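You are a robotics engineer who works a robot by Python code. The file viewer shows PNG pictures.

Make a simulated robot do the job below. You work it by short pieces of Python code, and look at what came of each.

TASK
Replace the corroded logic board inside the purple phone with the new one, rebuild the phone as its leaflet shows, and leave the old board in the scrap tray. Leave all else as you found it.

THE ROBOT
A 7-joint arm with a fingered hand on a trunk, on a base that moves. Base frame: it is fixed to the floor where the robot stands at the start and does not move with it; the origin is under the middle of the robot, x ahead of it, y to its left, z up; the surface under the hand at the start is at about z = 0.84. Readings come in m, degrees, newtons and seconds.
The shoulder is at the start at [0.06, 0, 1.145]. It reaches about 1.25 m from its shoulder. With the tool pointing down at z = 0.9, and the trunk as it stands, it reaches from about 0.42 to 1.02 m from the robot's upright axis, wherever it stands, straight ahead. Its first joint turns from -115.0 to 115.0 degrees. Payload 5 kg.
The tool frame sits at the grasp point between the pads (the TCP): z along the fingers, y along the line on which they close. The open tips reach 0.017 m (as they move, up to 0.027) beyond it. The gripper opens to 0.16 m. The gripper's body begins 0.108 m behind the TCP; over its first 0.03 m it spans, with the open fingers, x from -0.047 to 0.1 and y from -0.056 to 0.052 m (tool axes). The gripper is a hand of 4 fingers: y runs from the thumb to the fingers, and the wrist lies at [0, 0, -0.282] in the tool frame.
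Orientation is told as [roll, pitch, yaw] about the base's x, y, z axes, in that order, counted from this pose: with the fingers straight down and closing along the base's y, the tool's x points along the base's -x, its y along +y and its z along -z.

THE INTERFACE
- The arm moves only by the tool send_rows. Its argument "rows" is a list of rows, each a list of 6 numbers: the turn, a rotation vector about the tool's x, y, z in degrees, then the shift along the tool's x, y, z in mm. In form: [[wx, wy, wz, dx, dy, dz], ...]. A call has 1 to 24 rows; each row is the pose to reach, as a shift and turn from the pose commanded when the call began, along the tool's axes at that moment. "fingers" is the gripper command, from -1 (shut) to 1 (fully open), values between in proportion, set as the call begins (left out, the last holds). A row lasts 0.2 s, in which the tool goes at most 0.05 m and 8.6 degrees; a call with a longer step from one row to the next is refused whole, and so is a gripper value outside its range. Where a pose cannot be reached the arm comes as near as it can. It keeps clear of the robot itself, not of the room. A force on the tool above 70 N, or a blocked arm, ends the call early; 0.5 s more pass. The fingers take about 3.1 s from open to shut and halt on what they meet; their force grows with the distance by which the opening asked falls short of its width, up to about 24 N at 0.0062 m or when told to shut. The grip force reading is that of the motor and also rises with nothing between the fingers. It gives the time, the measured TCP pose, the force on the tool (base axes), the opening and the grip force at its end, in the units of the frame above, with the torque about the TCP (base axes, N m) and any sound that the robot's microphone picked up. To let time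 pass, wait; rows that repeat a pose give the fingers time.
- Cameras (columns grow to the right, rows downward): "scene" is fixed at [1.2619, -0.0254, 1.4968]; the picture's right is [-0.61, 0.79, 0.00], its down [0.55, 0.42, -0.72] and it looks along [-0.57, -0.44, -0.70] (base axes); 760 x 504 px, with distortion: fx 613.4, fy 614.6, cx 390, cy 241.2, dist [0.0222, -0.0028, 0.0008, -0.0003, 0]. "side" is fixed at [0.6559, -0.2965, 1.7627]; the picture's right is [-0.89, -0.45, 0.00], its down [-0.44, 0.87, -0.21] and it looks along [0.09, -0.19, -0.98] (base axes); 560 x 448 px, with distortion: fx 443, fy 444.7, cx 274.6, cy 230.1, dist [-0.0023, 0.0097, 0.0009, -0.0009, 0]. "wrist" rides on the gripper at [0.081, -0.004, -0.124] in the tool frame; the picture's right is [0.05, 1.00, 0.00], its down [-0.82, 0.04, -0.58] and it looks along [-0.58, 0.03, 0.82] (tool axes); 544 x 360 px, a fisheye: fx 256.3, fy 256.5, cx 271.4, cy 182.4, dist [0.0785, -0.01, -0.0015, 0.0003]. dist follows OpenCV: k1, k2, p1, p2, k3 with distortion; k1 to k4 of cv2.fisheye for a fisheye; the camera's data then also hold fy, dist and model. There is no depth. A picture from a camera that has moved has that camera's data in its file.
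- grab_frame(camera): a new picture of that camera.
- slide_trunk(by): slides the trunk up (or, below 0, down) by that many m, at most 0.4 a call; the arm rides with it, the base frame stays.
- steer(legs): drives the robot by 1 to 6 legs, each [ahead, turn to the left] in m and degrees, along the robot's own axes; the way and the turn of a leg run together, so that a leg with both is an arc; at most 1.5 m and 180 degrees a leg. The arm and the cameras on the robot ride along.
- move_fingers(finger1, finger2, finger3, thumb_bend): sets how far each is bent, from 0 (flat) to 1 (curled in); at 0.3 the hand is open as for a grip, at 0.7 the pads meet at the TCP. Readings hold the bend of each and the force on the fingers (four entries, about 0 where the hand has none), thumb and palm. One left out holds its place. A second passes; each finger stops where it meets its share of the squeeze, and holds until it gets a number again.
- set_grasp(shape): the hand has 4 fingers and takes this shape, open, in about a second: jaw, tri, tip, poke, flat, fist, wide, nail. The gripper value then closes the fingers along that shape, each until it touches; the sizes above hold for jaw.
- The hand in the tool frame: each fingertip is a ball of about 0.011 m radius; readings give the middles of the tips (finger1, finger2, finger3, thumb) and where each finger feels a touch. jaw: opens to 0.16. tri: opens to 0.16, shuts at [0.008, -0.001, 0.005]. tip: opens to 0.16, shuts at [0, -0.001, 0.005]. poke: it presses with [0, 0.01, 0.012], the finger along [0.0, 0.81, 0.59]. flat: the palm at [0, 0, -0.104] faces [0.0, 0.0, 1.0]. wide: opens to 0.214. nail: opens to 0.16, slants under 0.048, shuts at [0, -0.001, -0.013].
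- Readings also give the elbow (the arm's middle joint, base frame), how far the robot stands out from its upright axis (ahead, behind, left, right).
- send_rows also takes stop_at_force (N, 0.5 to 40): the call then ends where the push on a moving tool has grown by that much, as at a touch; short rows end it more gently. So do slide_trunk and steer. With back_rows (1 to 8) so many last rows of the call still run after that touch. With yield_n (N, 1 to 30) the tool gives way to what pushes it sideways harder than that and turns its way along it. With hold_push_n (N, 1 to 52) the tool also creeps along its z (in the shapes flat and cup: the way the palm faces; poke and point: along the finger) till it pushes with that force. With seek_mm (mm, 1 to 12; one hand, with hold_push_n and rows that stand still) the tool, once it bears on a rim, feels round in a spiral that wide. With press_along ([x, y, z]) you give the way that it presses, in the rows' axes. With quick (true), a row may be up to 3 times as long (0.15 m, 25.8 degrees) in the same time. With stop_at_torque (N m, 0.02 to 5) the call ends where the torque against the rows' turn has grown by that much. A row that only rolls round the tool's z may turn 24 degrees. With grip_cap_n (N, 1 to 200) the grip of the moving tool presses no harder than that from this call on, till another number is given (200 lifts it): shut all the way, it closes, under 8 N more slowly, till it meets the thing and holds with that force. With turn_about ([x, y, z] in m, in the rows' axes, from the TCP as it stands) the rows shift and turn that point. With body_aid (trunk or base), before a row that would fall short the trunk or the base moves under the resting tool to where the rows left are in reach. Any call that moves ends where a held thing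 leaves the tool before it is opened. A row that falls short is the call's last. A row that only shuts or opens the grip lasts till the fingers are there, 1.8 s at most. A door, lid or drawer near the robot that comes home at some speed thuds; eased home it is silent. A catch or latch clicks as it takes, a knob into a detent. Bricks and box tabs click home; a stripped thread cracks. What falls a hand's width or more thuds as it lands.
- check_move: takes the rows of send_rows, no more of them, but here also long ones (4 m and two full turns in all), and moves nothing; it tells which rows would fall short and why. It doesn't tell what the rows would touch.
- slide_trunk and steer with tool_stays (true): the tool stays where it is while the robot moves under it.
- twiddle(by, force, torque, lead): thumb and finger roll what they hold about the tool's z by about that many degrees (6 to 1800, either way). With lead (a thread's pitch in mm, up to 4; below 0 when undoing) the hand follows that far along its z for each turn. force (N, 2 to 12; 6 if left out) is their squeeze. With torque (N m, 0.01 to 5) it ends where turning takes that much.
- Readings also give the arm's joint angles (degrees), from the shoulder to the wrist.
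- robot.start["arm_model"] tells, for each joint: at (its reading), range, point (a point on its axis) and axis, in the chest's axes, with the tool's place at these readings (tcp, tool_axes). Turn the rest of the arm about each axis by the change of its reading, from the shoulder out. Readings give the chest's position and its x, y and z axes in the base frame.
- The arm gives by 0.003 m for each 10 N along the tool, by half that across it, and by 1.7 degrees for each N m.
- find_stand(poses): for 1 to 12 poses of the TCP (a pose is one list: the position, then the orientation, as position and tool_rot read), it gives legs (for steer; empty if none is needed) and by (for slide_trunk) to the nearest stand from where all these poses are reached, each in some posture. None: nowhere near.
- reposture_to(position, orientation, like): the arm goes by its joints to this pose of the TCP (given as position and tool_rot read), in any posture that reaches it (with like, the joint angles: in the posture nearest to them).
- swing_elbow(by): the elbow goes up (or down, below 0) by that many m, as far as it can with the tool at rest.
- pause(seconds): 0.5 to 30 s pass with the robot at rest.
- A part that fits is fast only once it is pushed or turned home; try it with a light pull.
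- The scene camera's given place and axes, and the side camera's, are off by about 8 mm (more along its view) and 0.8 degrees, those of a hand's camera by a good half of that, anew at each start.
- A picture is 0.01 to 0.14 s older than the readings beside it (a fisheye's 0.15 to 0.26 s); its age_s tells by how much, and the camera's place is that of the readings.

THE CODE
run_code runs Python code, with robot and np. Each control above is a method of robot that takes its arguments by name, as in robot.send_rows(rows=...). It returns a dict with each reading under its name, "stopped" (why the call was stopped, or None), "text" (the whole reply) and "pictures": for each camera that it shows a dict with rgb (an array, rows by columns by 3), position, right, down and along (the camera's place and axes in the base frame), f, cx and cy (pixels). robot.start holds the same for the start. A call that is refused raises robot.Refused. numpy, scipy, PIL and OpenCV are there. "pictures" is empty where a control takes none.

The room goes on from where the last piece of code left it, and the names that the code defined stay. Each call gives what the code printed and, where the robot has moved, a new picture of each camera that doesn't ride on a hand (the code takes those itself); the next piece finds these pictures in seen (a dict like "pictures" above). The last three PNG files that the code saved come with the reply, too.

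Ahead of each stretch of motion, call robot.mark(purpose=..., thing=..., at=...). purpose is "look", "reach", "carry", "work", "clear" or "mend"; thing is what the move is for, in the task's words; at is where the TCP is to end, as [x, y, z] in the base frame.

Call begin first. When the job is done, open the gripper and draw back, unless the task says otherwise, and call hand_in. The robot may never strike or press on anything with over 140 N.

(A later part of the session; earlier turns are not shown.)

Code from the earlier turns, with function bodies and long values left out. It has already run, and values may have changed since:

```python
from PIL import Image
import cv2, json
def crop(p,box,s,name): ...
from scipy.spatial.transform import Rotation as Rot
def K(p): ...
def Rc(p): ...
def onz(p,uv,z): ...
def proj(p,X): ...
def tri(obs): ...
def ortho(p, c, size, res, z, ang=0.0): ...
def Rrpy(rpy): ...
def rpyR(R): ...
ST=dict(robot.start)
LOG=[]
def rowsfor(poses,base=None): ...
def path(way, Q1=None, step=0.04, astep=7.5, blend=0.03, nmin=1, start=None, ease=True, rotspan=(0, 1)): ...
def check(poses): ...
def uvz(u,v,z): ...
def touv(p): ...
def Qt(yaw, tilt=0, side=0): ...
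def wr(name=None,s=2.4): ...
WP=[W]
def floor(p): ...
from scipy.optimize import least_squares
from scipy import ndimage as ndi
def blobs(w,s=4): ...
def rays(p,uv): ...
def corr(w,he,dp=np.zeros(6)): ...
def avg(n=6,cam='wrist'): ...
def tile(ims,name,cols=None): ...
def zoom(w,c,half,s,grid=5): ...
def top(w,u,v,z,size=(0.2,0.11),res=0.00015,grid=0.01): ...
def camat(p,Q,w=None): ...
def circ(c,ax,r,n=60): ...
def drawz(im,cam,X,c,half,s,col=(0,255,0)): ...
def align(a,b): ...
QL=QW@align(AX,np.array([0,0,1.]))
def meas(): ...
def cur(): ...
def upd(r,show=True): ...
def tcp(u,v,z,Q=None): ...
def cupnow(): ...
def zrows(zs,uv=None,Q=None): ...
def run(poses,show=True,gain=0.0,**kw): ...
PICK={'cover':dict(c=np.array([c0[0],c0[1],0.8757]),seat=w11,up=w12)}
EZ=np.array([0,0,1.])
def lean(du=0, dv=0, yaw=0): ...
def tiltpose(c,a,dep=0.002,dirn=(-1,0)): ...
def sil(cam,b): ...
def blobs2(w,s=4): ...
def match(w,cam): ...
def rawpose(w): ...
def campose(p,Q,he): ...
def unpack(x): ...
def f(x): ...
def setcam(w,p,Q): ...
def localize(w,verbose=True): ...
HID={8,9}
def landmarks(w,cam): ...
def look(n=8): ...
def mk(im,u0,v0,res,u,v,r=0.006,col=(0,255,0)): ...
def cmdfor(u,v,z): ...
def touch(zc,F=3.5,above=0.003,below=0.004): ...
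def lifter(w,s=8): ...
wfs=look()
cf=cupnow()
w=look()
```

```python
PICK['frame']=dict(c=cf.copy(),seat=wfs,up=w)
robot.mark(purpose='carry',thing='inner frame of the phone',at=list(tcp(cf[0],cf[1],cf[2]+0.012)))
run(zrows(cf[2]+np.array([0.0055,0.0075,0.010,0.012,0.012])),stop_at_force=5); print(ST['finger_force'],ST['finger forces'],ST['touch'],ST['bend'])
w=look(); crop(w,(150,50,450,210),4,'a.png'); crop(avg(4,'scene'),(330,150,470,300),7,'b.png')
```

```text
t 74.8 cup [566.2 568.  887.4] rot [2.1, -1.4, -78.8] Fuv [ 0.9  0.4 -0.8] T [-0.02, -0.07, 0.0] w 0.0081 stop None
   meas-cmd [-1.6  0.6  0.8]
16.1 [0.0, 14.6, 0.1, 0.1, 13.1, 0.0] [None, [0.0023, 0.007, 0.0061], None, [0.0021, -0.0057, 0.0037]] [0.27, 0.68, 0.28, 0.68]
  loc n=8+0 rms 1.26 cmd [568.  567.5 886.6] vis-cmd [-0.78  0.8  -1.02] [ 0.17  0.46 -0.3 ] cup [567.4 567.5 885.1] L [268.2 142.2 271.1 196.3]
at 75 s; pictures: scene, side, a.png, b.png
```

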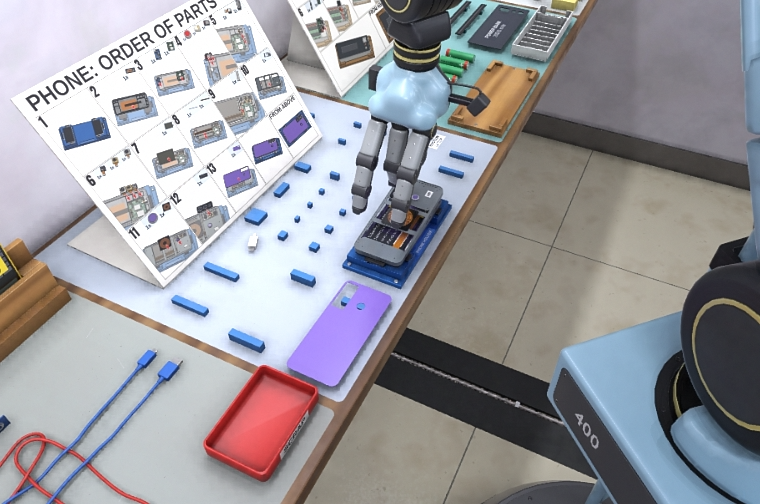

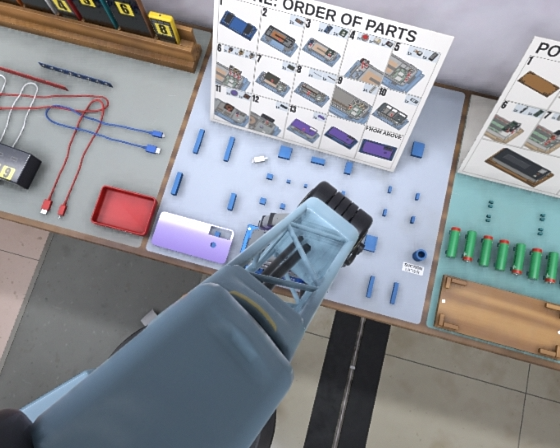

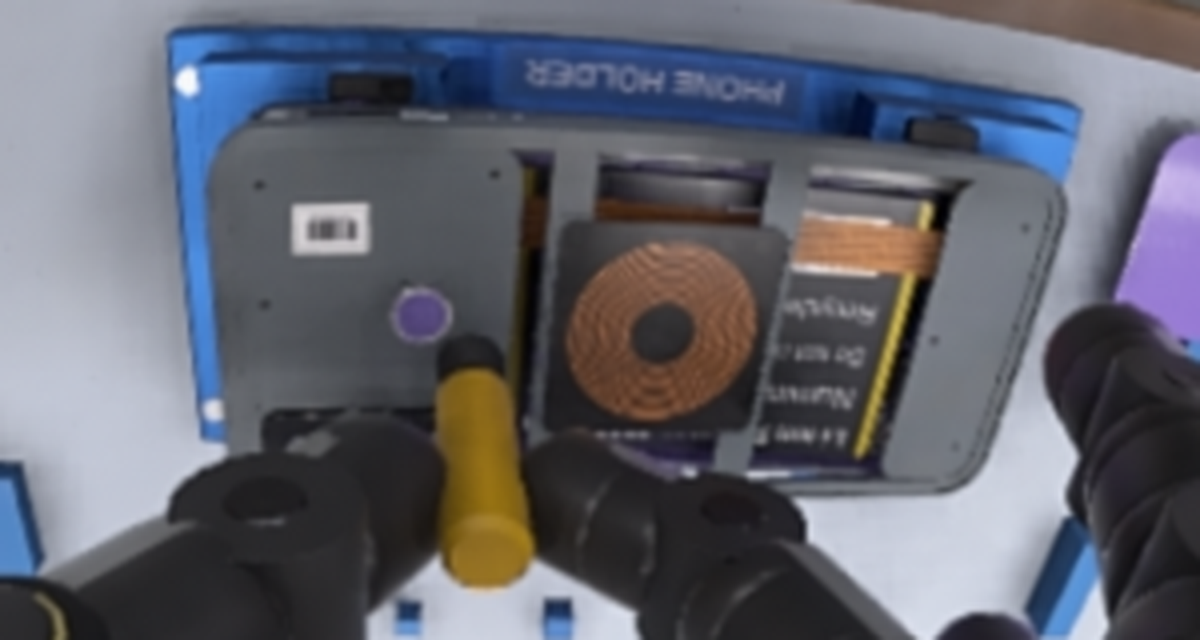

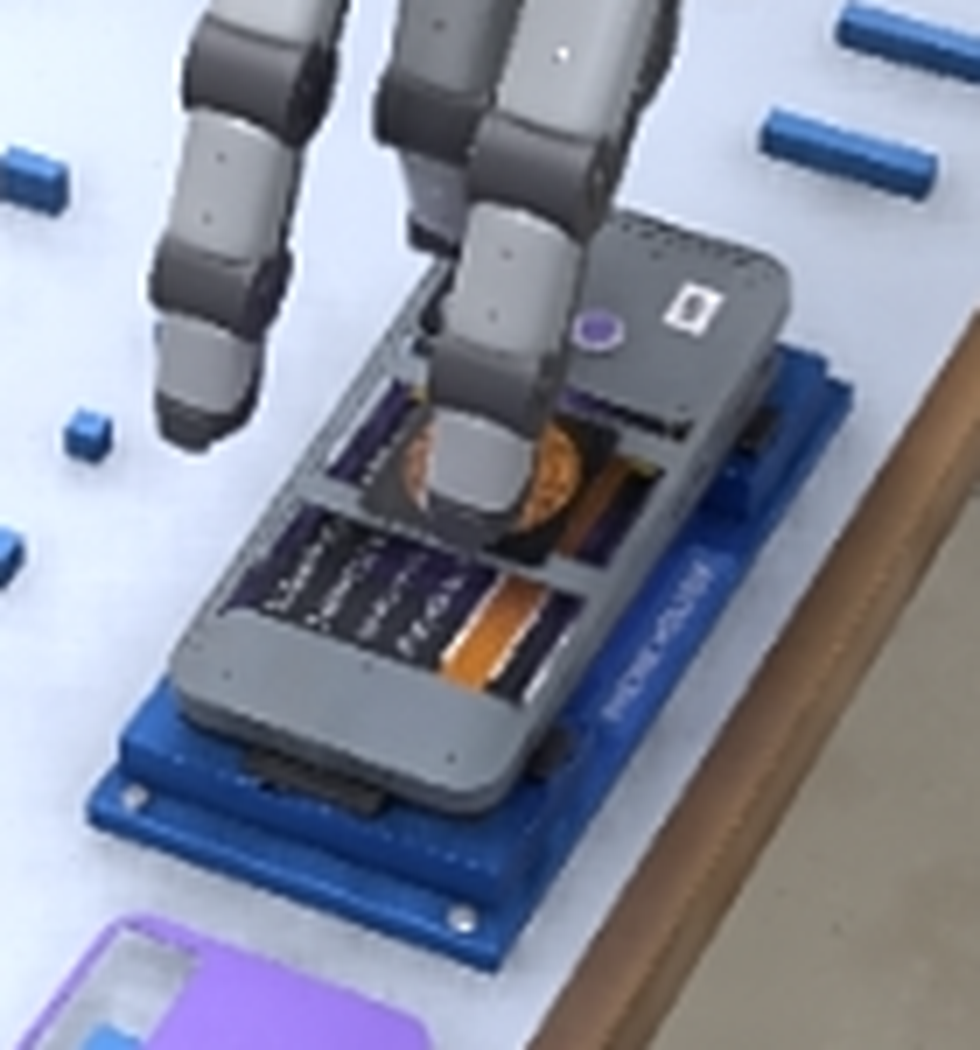

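```python
robot.mark(purpose='mend',thing='inner frame of the phone',at=list(tcp(cf[0],cf[1],cf[2]+0.0025,lean(-8))))
ps=[(tcp(cf[0],cf[1],cf[2]+dz,lean(-a)),lean(-a)) for dz,a in ((0.010,1),(0.0075,2.5),(0.005,4.5),(0.0035,6.5),(0.0025,8),(0.0025,8))]
run(ps,stop_at_force=4); print(ST['finger_force'],ST['finger forces'],ST['touch'],ST['bend'])
w=look()
tile([top(wfs,0.602,0.56,0.8735,(0.19,0.09),0.000125),top(w,0.602,0.56,0.8735,(0.19,0.09),0.000125)],'a.png',1); crop(avg(4,'scene'),(330,150,470,300),7,'b.png')
```

```text
t 76.5 cup [566.8 568.  877.7] rot [10.2, -1.5, -79.1] Fuv [-0.8 -0.3  0.3] T [0.01, 0.03, 0.02] w 0.008 stop None
   meas-cmd [-1.   0.5  0.6]
15.9 [0.0, 13.8, 0.0, 0.0, 14.0, 0.1] [None, [0.0019, 0.0077, 0.0054], None, [0.0023, -0.0063, 0.0033]] [0.27, 0.68, 0.28, 0.68]
  loc n=9+0 rms 0.54 cmd [568.  567.5 877.1] vis-cmd [-0.99 -0.6  -0.2 ] [-0.05  0.15 -0.32] cup [566.8 566.6 876.4] L [267.5 142.7 272.  195.2]
at 77 s; pictures: scene, side, a.png, b.png
```

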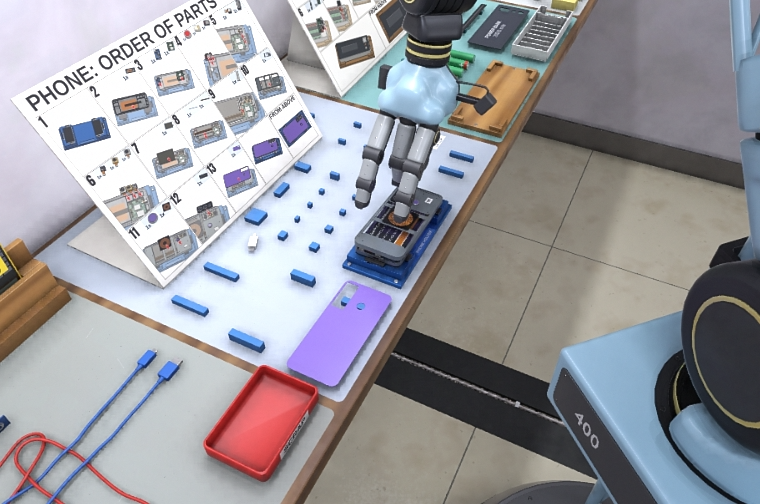

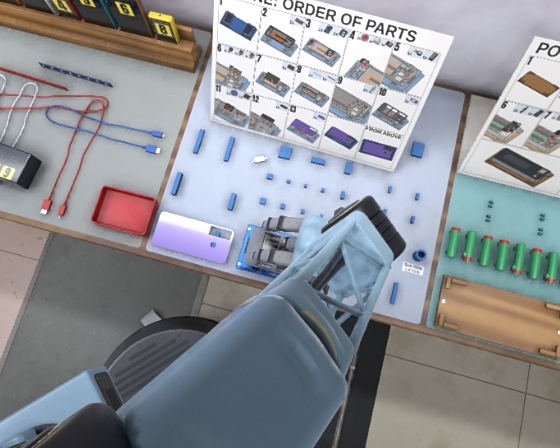

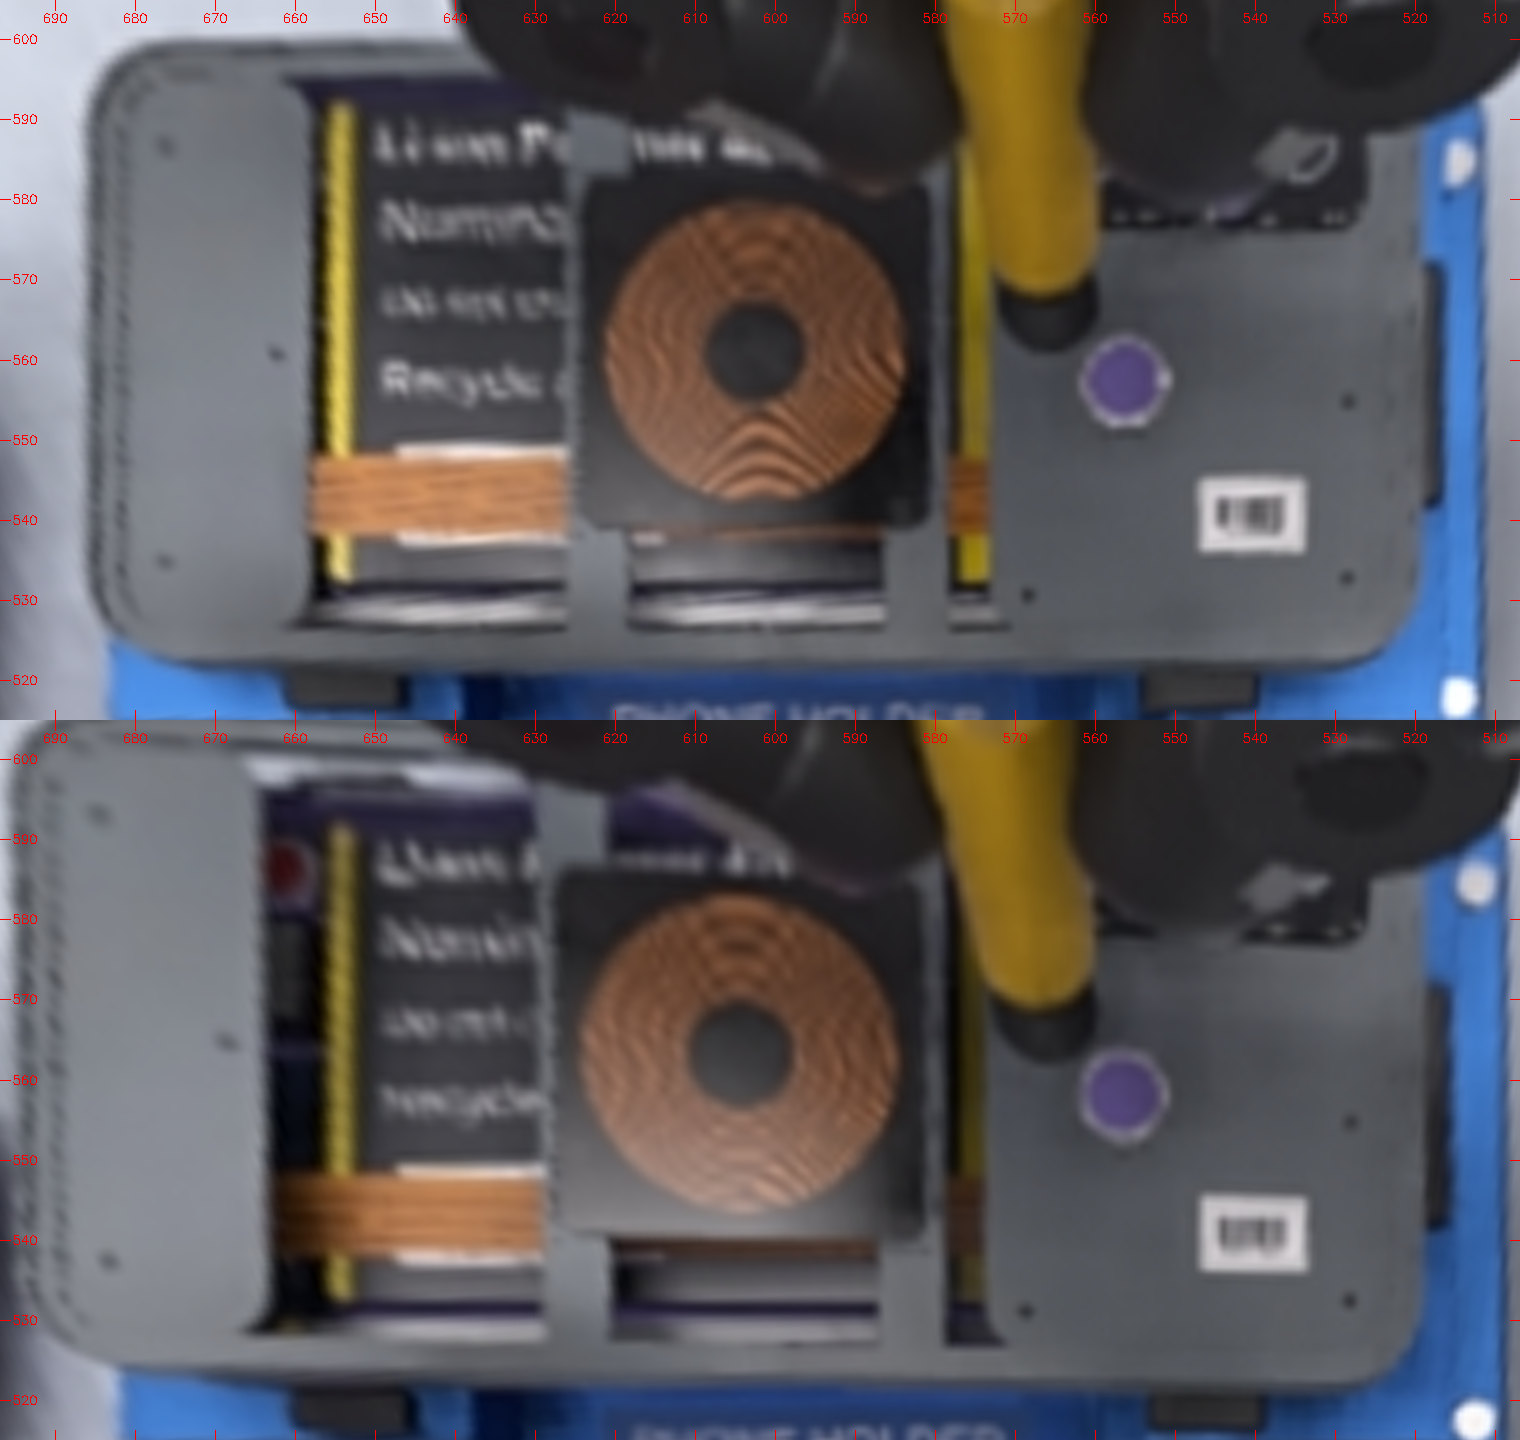

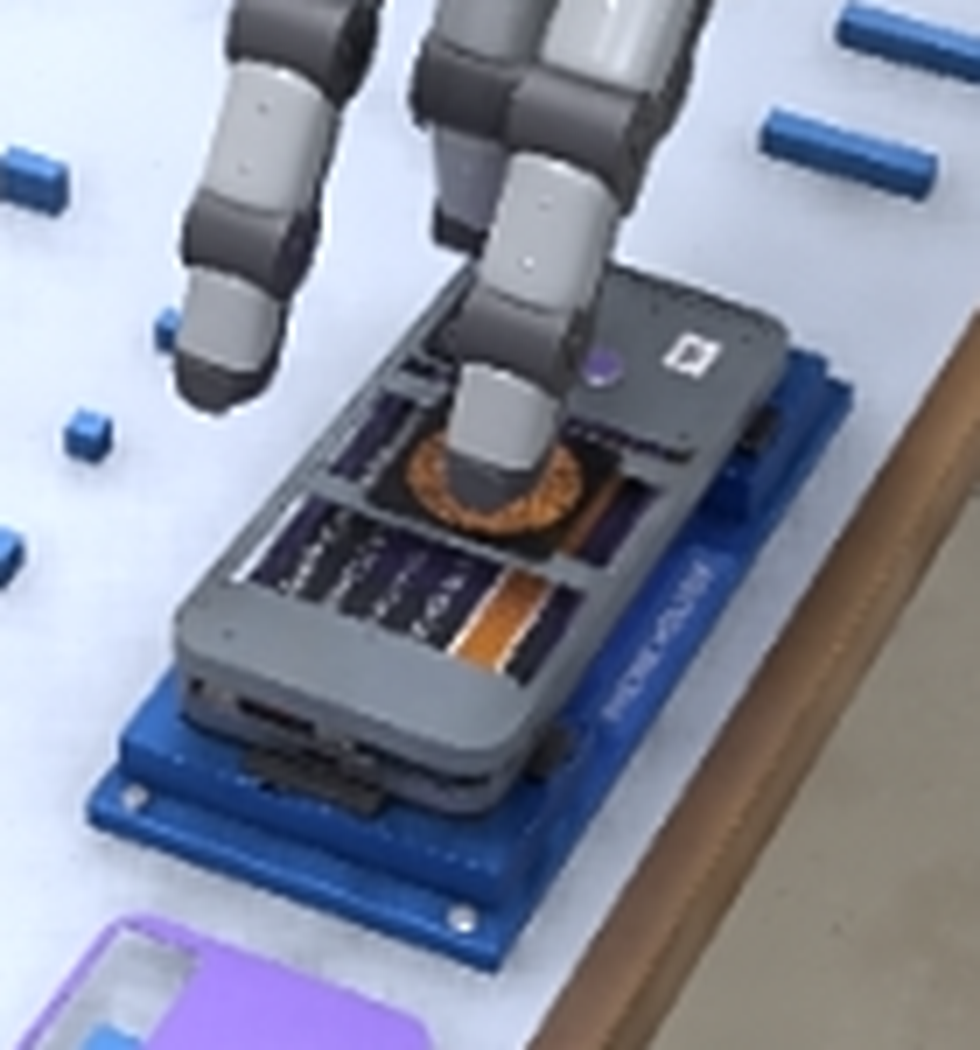

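```python
robot.mark(purpose='carry',thing='inner frame of the phone',at=list(tcp(cf[0],cf[1],cf[2]+0.014,lean(-4))))
ps=[(tcp(cf[0],cf[1],cf[2]+dz,lean(-a)),lean(-a)) for dz,a in ((0.004,7.2),(0.006,6),(0.0085,5),(0.011,4.3),(0.014,4),(0.014,4))]
run(ps,stop_at_force=4); print(ST['finger_force'],ST['finger forces'],ST['touch'],ST['bend'])
w=look()
def darkspot(w,uv,r=3,sign=1):
    s=8; x0,y0=int(round(uv[0]))-r-3,int(round(uv[1]))-r-3; n=2*r+7
    g=cv2.resize(w['rgb'][y0:y0+n,x0:x0+n].astype(np.float32).mean(2),None,fx=s,fy=s,interpolation=cv2.INTER_CUBIC)
    g=sign*(ndi.gaussian_filter(g,0.7*s)-ndi.gaussian_filter(g,2*s)); g[:3*s]=g[-3*s:]=1e9; g[:,:3*s]=g[:,-3*s:]=1e9
    y,x=np.unravel_index(g.argmin(),g.shape); return np.array([x0+(x+.5)/s-.5,y0+(y+.5)/s-.5])
FH=np.array([uvz(u/1000,v/1000,0.8735) for u,v in [(528.4,554.8),(528.5,532.8),(568.3,530.7),(676.2,586.5),(676.2,534.8),(662.3,560.7)]])
FH=np.array([onz(wfs,darkspot(wfs,q,2),0.8735)[0] for q in proj(wfs,FH)]); print(touv(FH))
def fitpose(w,model,c,guess,r=4):
    # rigid move of model points about c; returns shift (u,v,z mm) and (tilt u, tilt v, yaw)
    def X(x): return (model-c)@Rot.from_rotvec(x[3:]).as_matrix().T+c+x[:3]
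    uv=np.array([darkspot(w,q,r) for q in proj(w,X(guess))])
    s=least_squares(lambda x:np.r_[(proj(w,X(x))-uv).ravel(),(x[2]-guess[2])/0.002],guess,loss='soft_l1',f_scale=0.3,x_scale=0.001)
    n=Rot.from_rotvec(s.x[3:]).apply(EZ); print('shift',(touv(s.x[:3])*1000).round(2),'lean u,v',np.degrees(touv(n)[:2]).round(2),'yaw',np.degrees(s.x[5]).round(2),'res',s.fun.round(1)); return s.x
cfr=uvz(0.5666,0.5675,0.8735)
x=fitpose(w,FH,cfr,np.array([0,0,0.014,0,0,0.]))
tile([top(w,0.602,0.56,0.8875,(0.19,0.09),0.000125)],'a.png',1); crop(avg(4,'scene'),(330,150,470,300),7,'b.png')
```

```text
t 78.1 cup [565.8 568.1 888.6] rot [6.3, -1.7, -79.1] Fuv [-0.1 -0.  -0.5] T [0.01, 0.02, 0.0] w 0.008 stop None
   meas-cmd [-2.2  0.4 -0. ]
15.9 [0.0, 13.8, 0.0, 0.0, 13.8, 0.0] [None, [0.0018, 0.0072, 0.006], None, [0.0022, -0.0057, 0.0045]] [0.27, 0.68, 0.28, 0.68]
  loc n=8+0 rms 0.47 cmd [568.  567.5 888.6] vis-cmd [-0.71  0.47 -0.32] [-0.01  0.09 -0.38] cup [567.1 567.  887.7] L [267.6 141.9 271.8 195.6]
[[0.5284 0.5547 0.8735]
 [0.5286 0.5327 0.8735]
 [0.5685 0.5306 0.8735]
 [0.6762 0.5867 0.8735]
 [0.6763 0.5347 0.8735]
 [0.6625 0.5607 0.8735]]
shift [ 0.27 -0.16 14.25] lean u,v [-2.07 -0.5 ] yaw 0.09 res [ 0.  -0.1  0.2  0.3 -0.2 -0.3 -0.3 -0.2 -0.1 -0.1  5.4  2.8  0.1]
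at 78 s; pictures: scene, side, a.png, b.png
```

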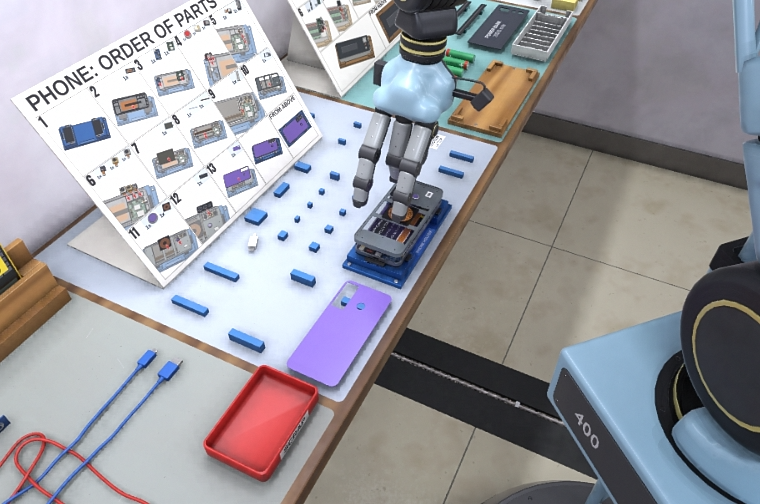

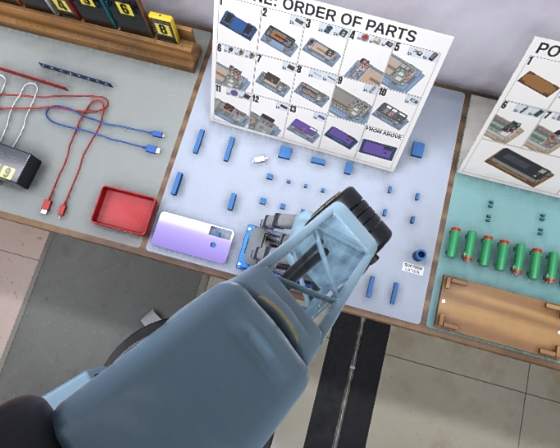

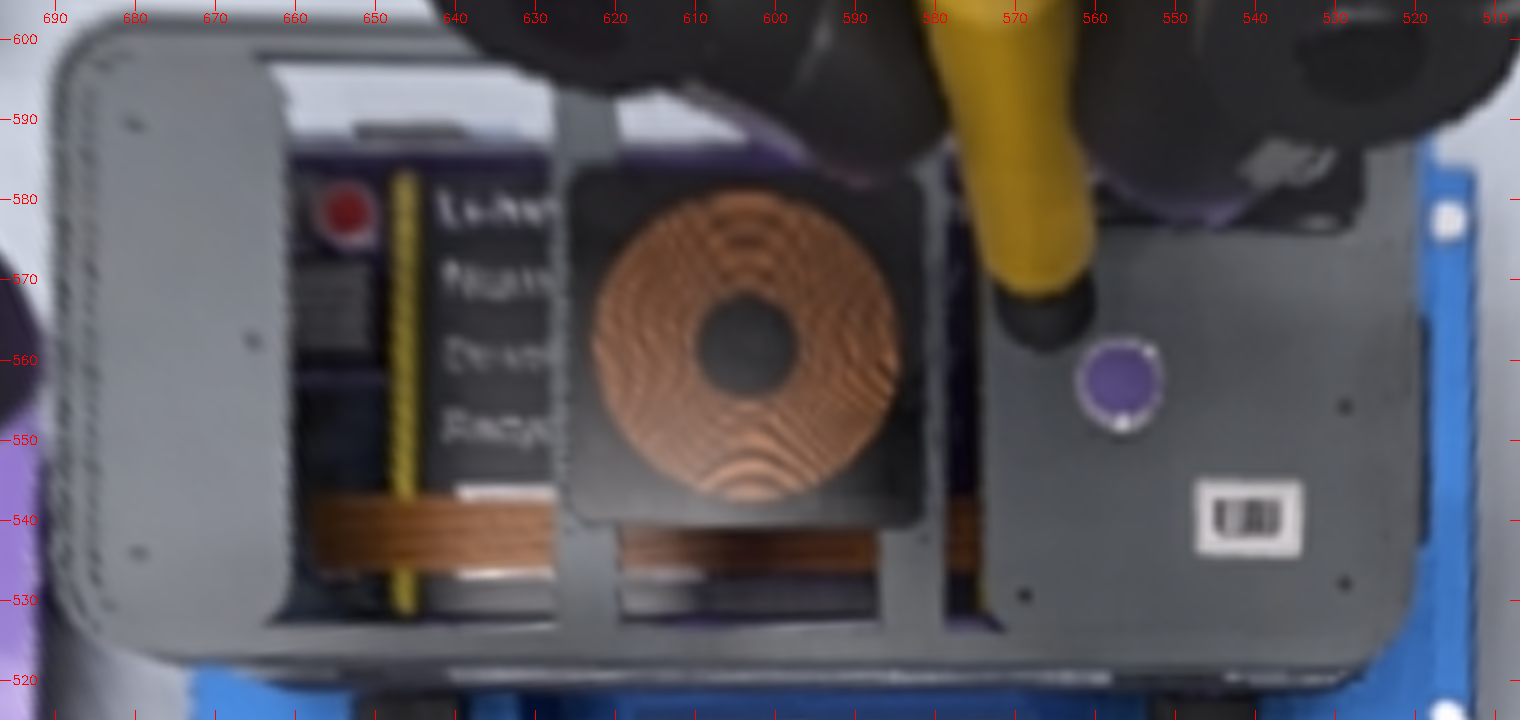

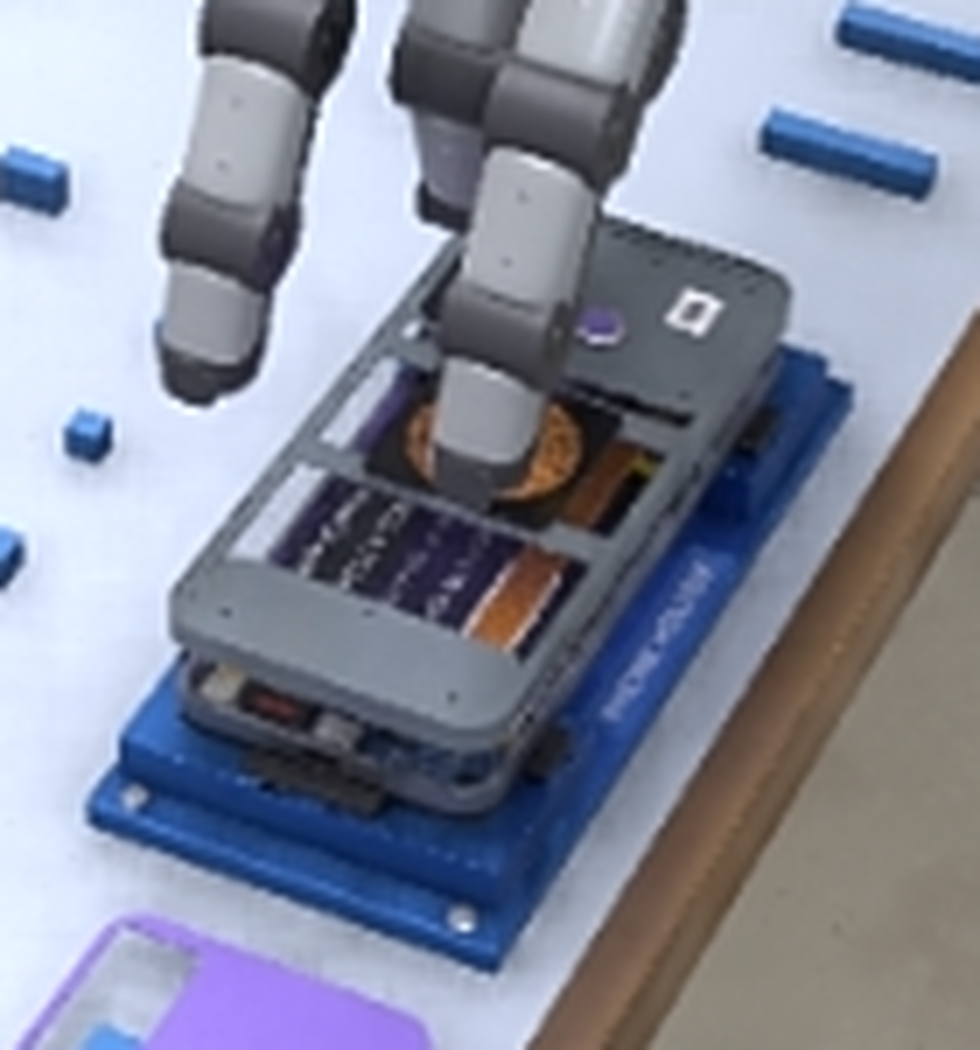

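```python
PICK['frame'].update(hang=w,lean=-2)
Q2=lean(-2); d=np.array([0.7731,0.6607])
robot.mark(purpose='carry',thing='inner frame of the phone',at=list(tcp(*d,0.855,Q2)))
run(path([tcp(cf[0],cf[1],0.90,Q2),tcp(*d,0.893,Q2),tcp(*d,0.862,Q2)],Q2,step=0.025,blend=0.02,rotspan=(0,0.3)))
w=look(); wa=w
r=run(zrows(np.arange(0.8605,0.849,-0.001),Q=Q2),stop_at_force=3); c1=cupnow()
w=look(); PICK['frame'].update(rest=c1.copy(),restpic=w); print(ST['finger forces'],ST['touch'])
tile([crop(wa,(0,0,544,260),2.5,'a.png'),crop(w,(0,0,544,260),2.5,'a.png')],'a.png',1)
```

```text
t 81.8 cup [771.6 660.  859.8] rot [4.0, -1.4, -79.0] Fuv [ 0.1 -0.2  0. ] T [0.01, 0.0, -0.01] w 0.0081 stop None
   meas-cmd [-1.2 -0.6 -2.2]
  loc n=9+0 rms 1.07 cmd [773.1 660.7 862. ] vis-cmd [-2.26  0.83 -0.56] [ 0.17  0.29 -0.3 ] cup [770.3 660.6 860.9] L [267.3 142.1 271.5 195.6]
t 83.7 cup [770.5 660.7 856. ] rot [4.0, -1.4, -79.0] Fuv [0.1 0.1 0.7] T [-0.02, 0.01, -0.05] w 0.0082 stop stopped in row 6: the force on the tool changed by as much as was asked; the commanded pose now lies on the row's line, as far along as the tool got
   >> stopped in row 6: the force on the tool changed by as much as was asked; the commanded pose now lies on the row's line, as far along as the tool got
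  loc n=9+0 rms 0.88 cmd [773.1 660.7 856. ] vis-cmd [-2.71  0.45  0.35] [ 0.13  0.34 -0.36] cup [769.9 660.2 855.8] L [267.4 141.9 271.4 195.7]
[0.0, 14.3, 0.1, 0.0, 14.3, 0.0] [None, [0.0024, 0.0072, 0.0052], None, [0.0018, -0.0058, 0.0042]]
at 84 s; pictures: scene, side, a.png
```

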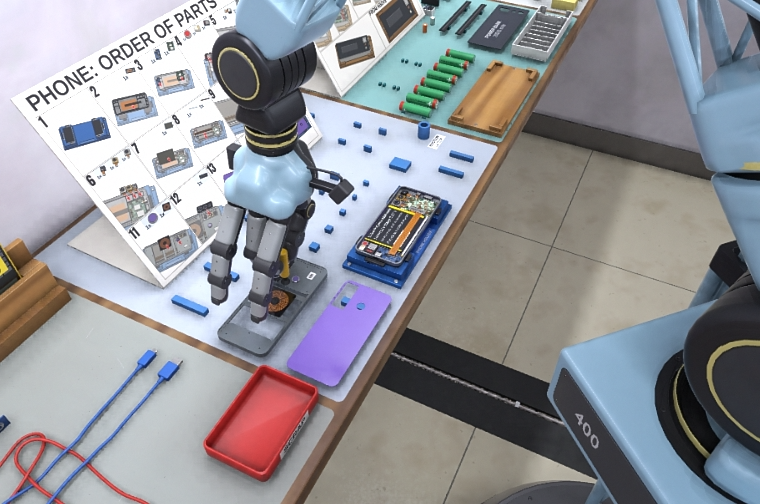

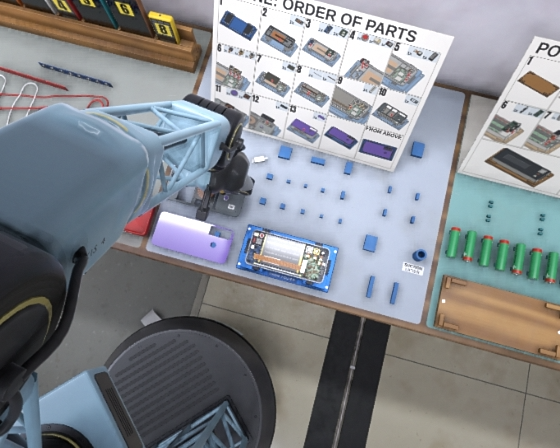

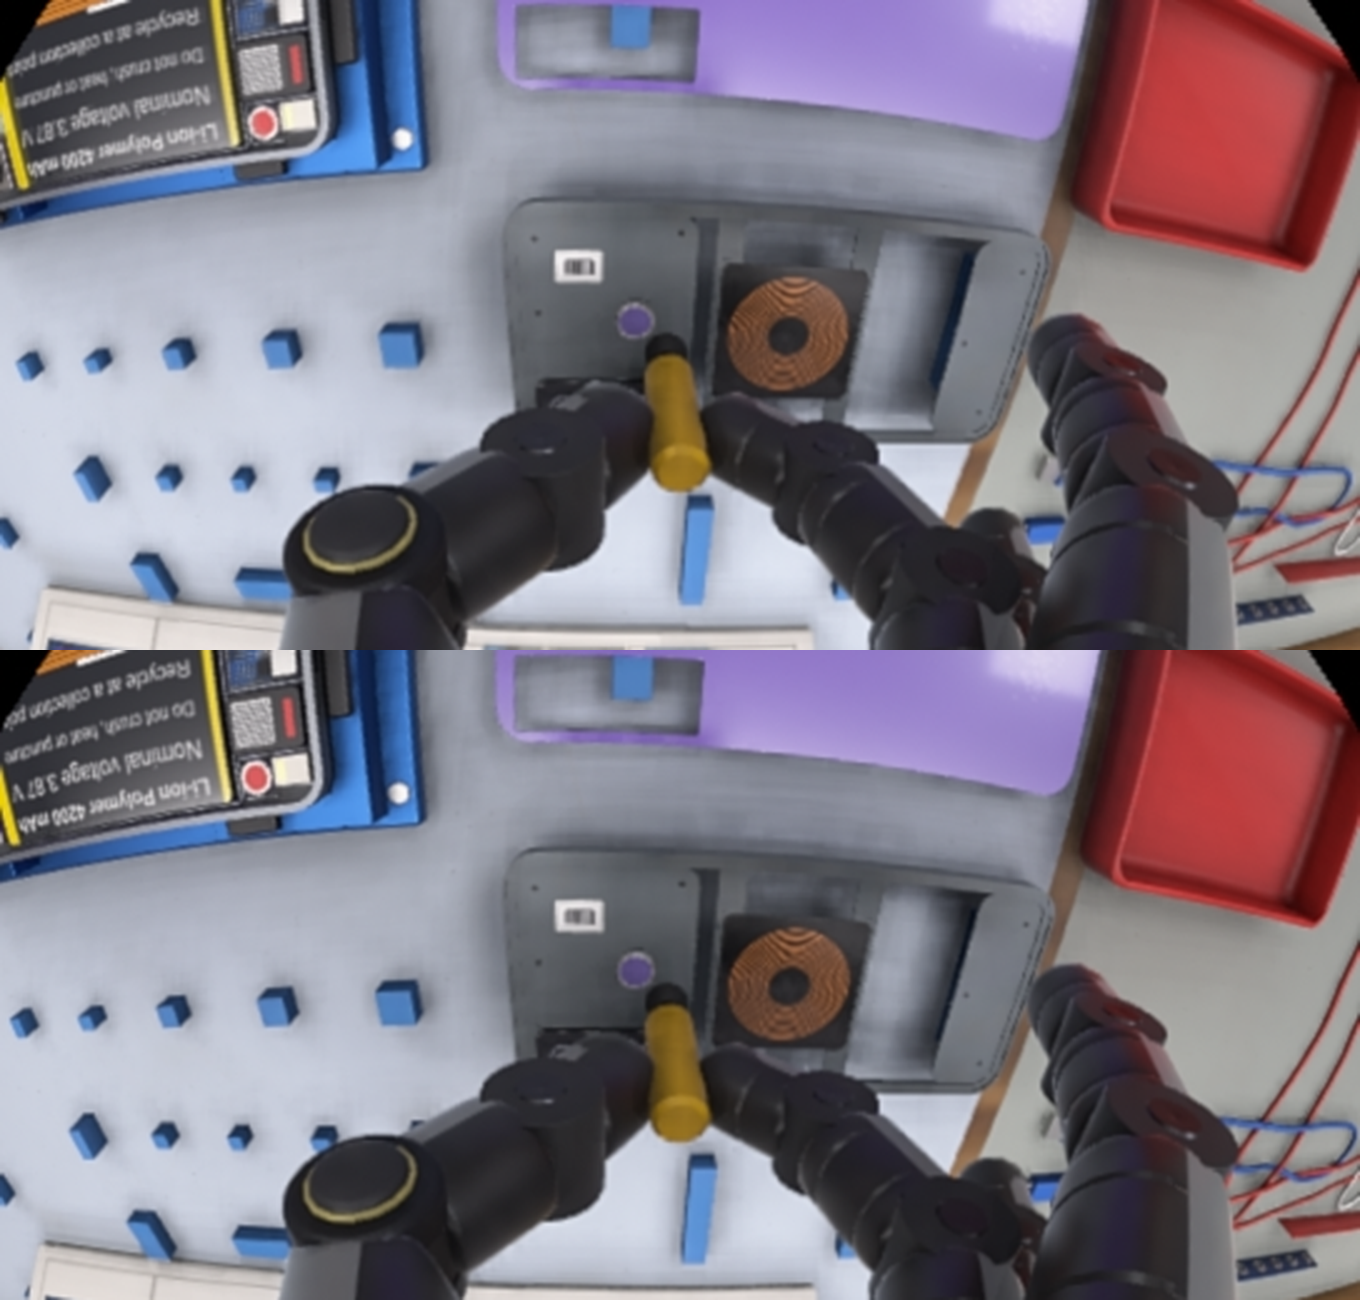

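```python
HID|={6,7}
def peel(c,a0,a1,dep=0.0015,dv=0,n=5,lift=0.005,name='',F=14):
    # lean from a0 to a1 about the cup's rim, pressing lightly, then lift clear
    ps=[]
    for t in np.linspace(0,1,n+1):
        a=a0+(a1-a0)*t; Q=lean(a,dv*t); th=np.hypot(a-a0,dv*t); ps.append((tcp(c[0],c[1],c[2]-dep+0.006*np.sin(np.radians(th)),Q),Q))
    robot.mark(purpose='work',thing='suction lifter on the '+name,at=list(ps[-1][0]))
    r=run(ps)
    pe=(tcp(c[0],c[1],c[2]+lift+0.0015,Q),Q)
    robot.mark(purpose='clear',thing=name,at=list(pe[0]))
    run([(tcp(c[0],c[1],c[2]+0.002,Q),Q),pe]); print(ST['finger forces'],ST['touch'],ST['bend'])
peel(c1,-2,13,name='inner frame')
w=look()
tile([top(PICK['frame']['restpic'],0.805,0.655,0.8555,(0.19,0.09),0.00015),top(w,0.805,0.655,0.8555,(0.19,0.09),0.00015)],'a.png',1)
```

```text
t 85.4 cup [770.8 661.3 856.3] rot [-10.8, -1.6, -78.5] Fuv [ 0.6 -0.2  2.9] T [0.02, -0.08, -0.01] w 0.0082 stop None
   meas-cmd [-2.3  0.7 -0.6]
t 86.3 cup [770.7 660.9 861.8] rot [-10.8, -1.6, -78.5] Fuv [0.1 0.3 0.2] T [-0.02, -0.02, 0.0] w 0.0082 stop None
   meas-cmd [-2.2  0.2 -0.7]
[0.0, 14.8, 0.1, 0.0, 14.7, 0.0] [None, [0.0017, 0.0066, 0.0054], None, [0.0023, -0.0061, 0.0041]] [0.27, 0.68, 0.28, 0.68]
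  loc n=15+0 rms 0.81 cmd [773.1 660.7 862.5] vis-cmd [-2.85  0.57  0.12] [-0.07  0.19 -0.23] cup [769.4 659.9 862.2] L [267.  141.4 271.5 195.7]
at 86 s; pictures: scene, side, a.png
```

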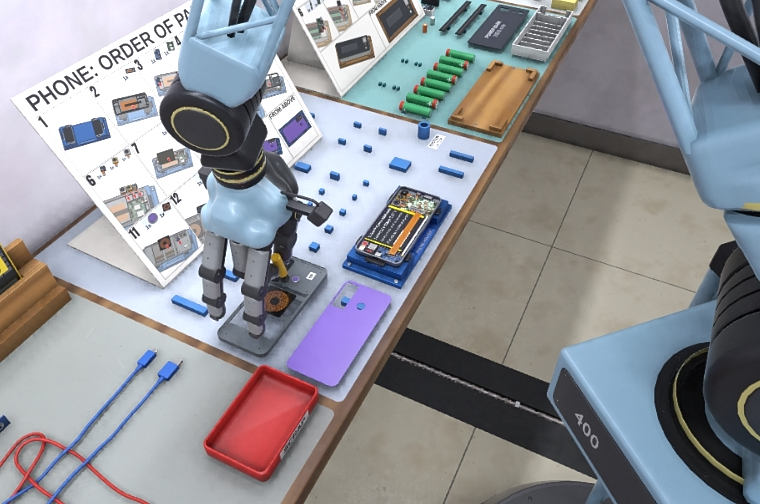

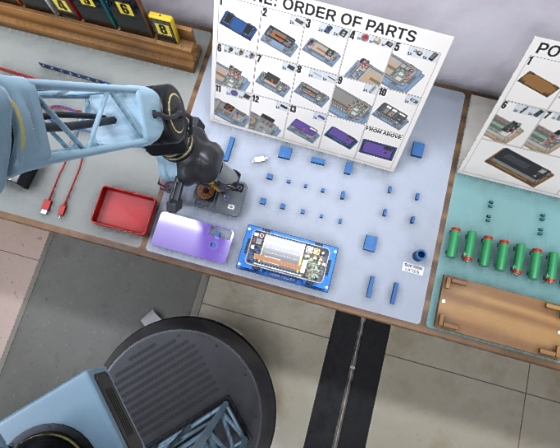

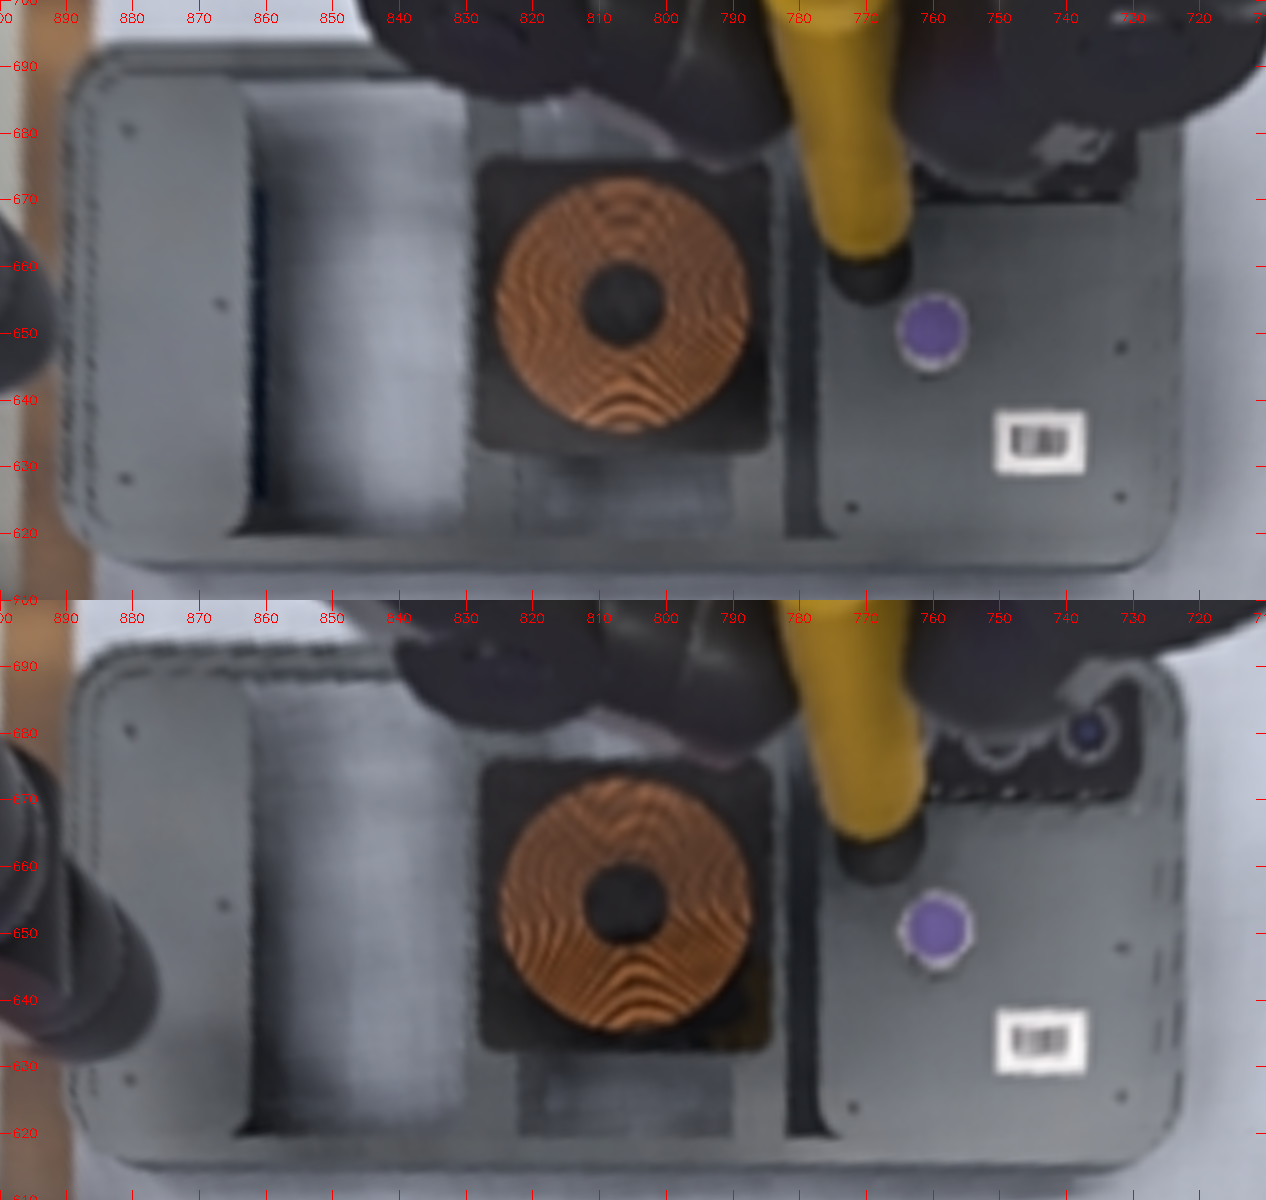

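```python
PICK['frame']['left']=w
t=tcp(0.562,0.592,0.886)
robot.mark(purpose='reach',thing='connector bracket of the phone',at=list(tcp(0.565,0.56,0.872)))
ps=path([tcp(c1[0]-0.01,c1[1]-0.005,0.898,lean(10)),tcp(0.58,0.598,0.897),t],QL,step=0.04); run(ps+ps[-1:])
wi=look(16); crop(wi,(190,30,440,170),6,'a.png')
Image.fromarray(top(wi,0.602,0.56,0.870,(0.18,0.09),0.00012)).save('b.png')
Image.fromarray(top(wi,0.556,0.56,0.870,(0.085,0.085),0.00007,0.005)).save('c.png')
```

```text
t 89.0 cup [560.3 591.8 887.6] rot [1.8, -1.4, -78.8] Fuv [ 0.1 -0.2  0.4] T [-0.02, 0.02, -0.02] w 0.0082 stop None
   meas-cmd [-1.2  0.   1.6]
  loc n=7+0 rms 0.43 cmd [562. 592. 886.] vis-cmd [-1.29  0.74  1.44] [ 0.13  0.57 -0.28] cup [560.  591.1 886.9] L [267.1 141.2 271.6 195.2]
at 89 s; pictures: scene, side, a.png, b.png, c.png
```

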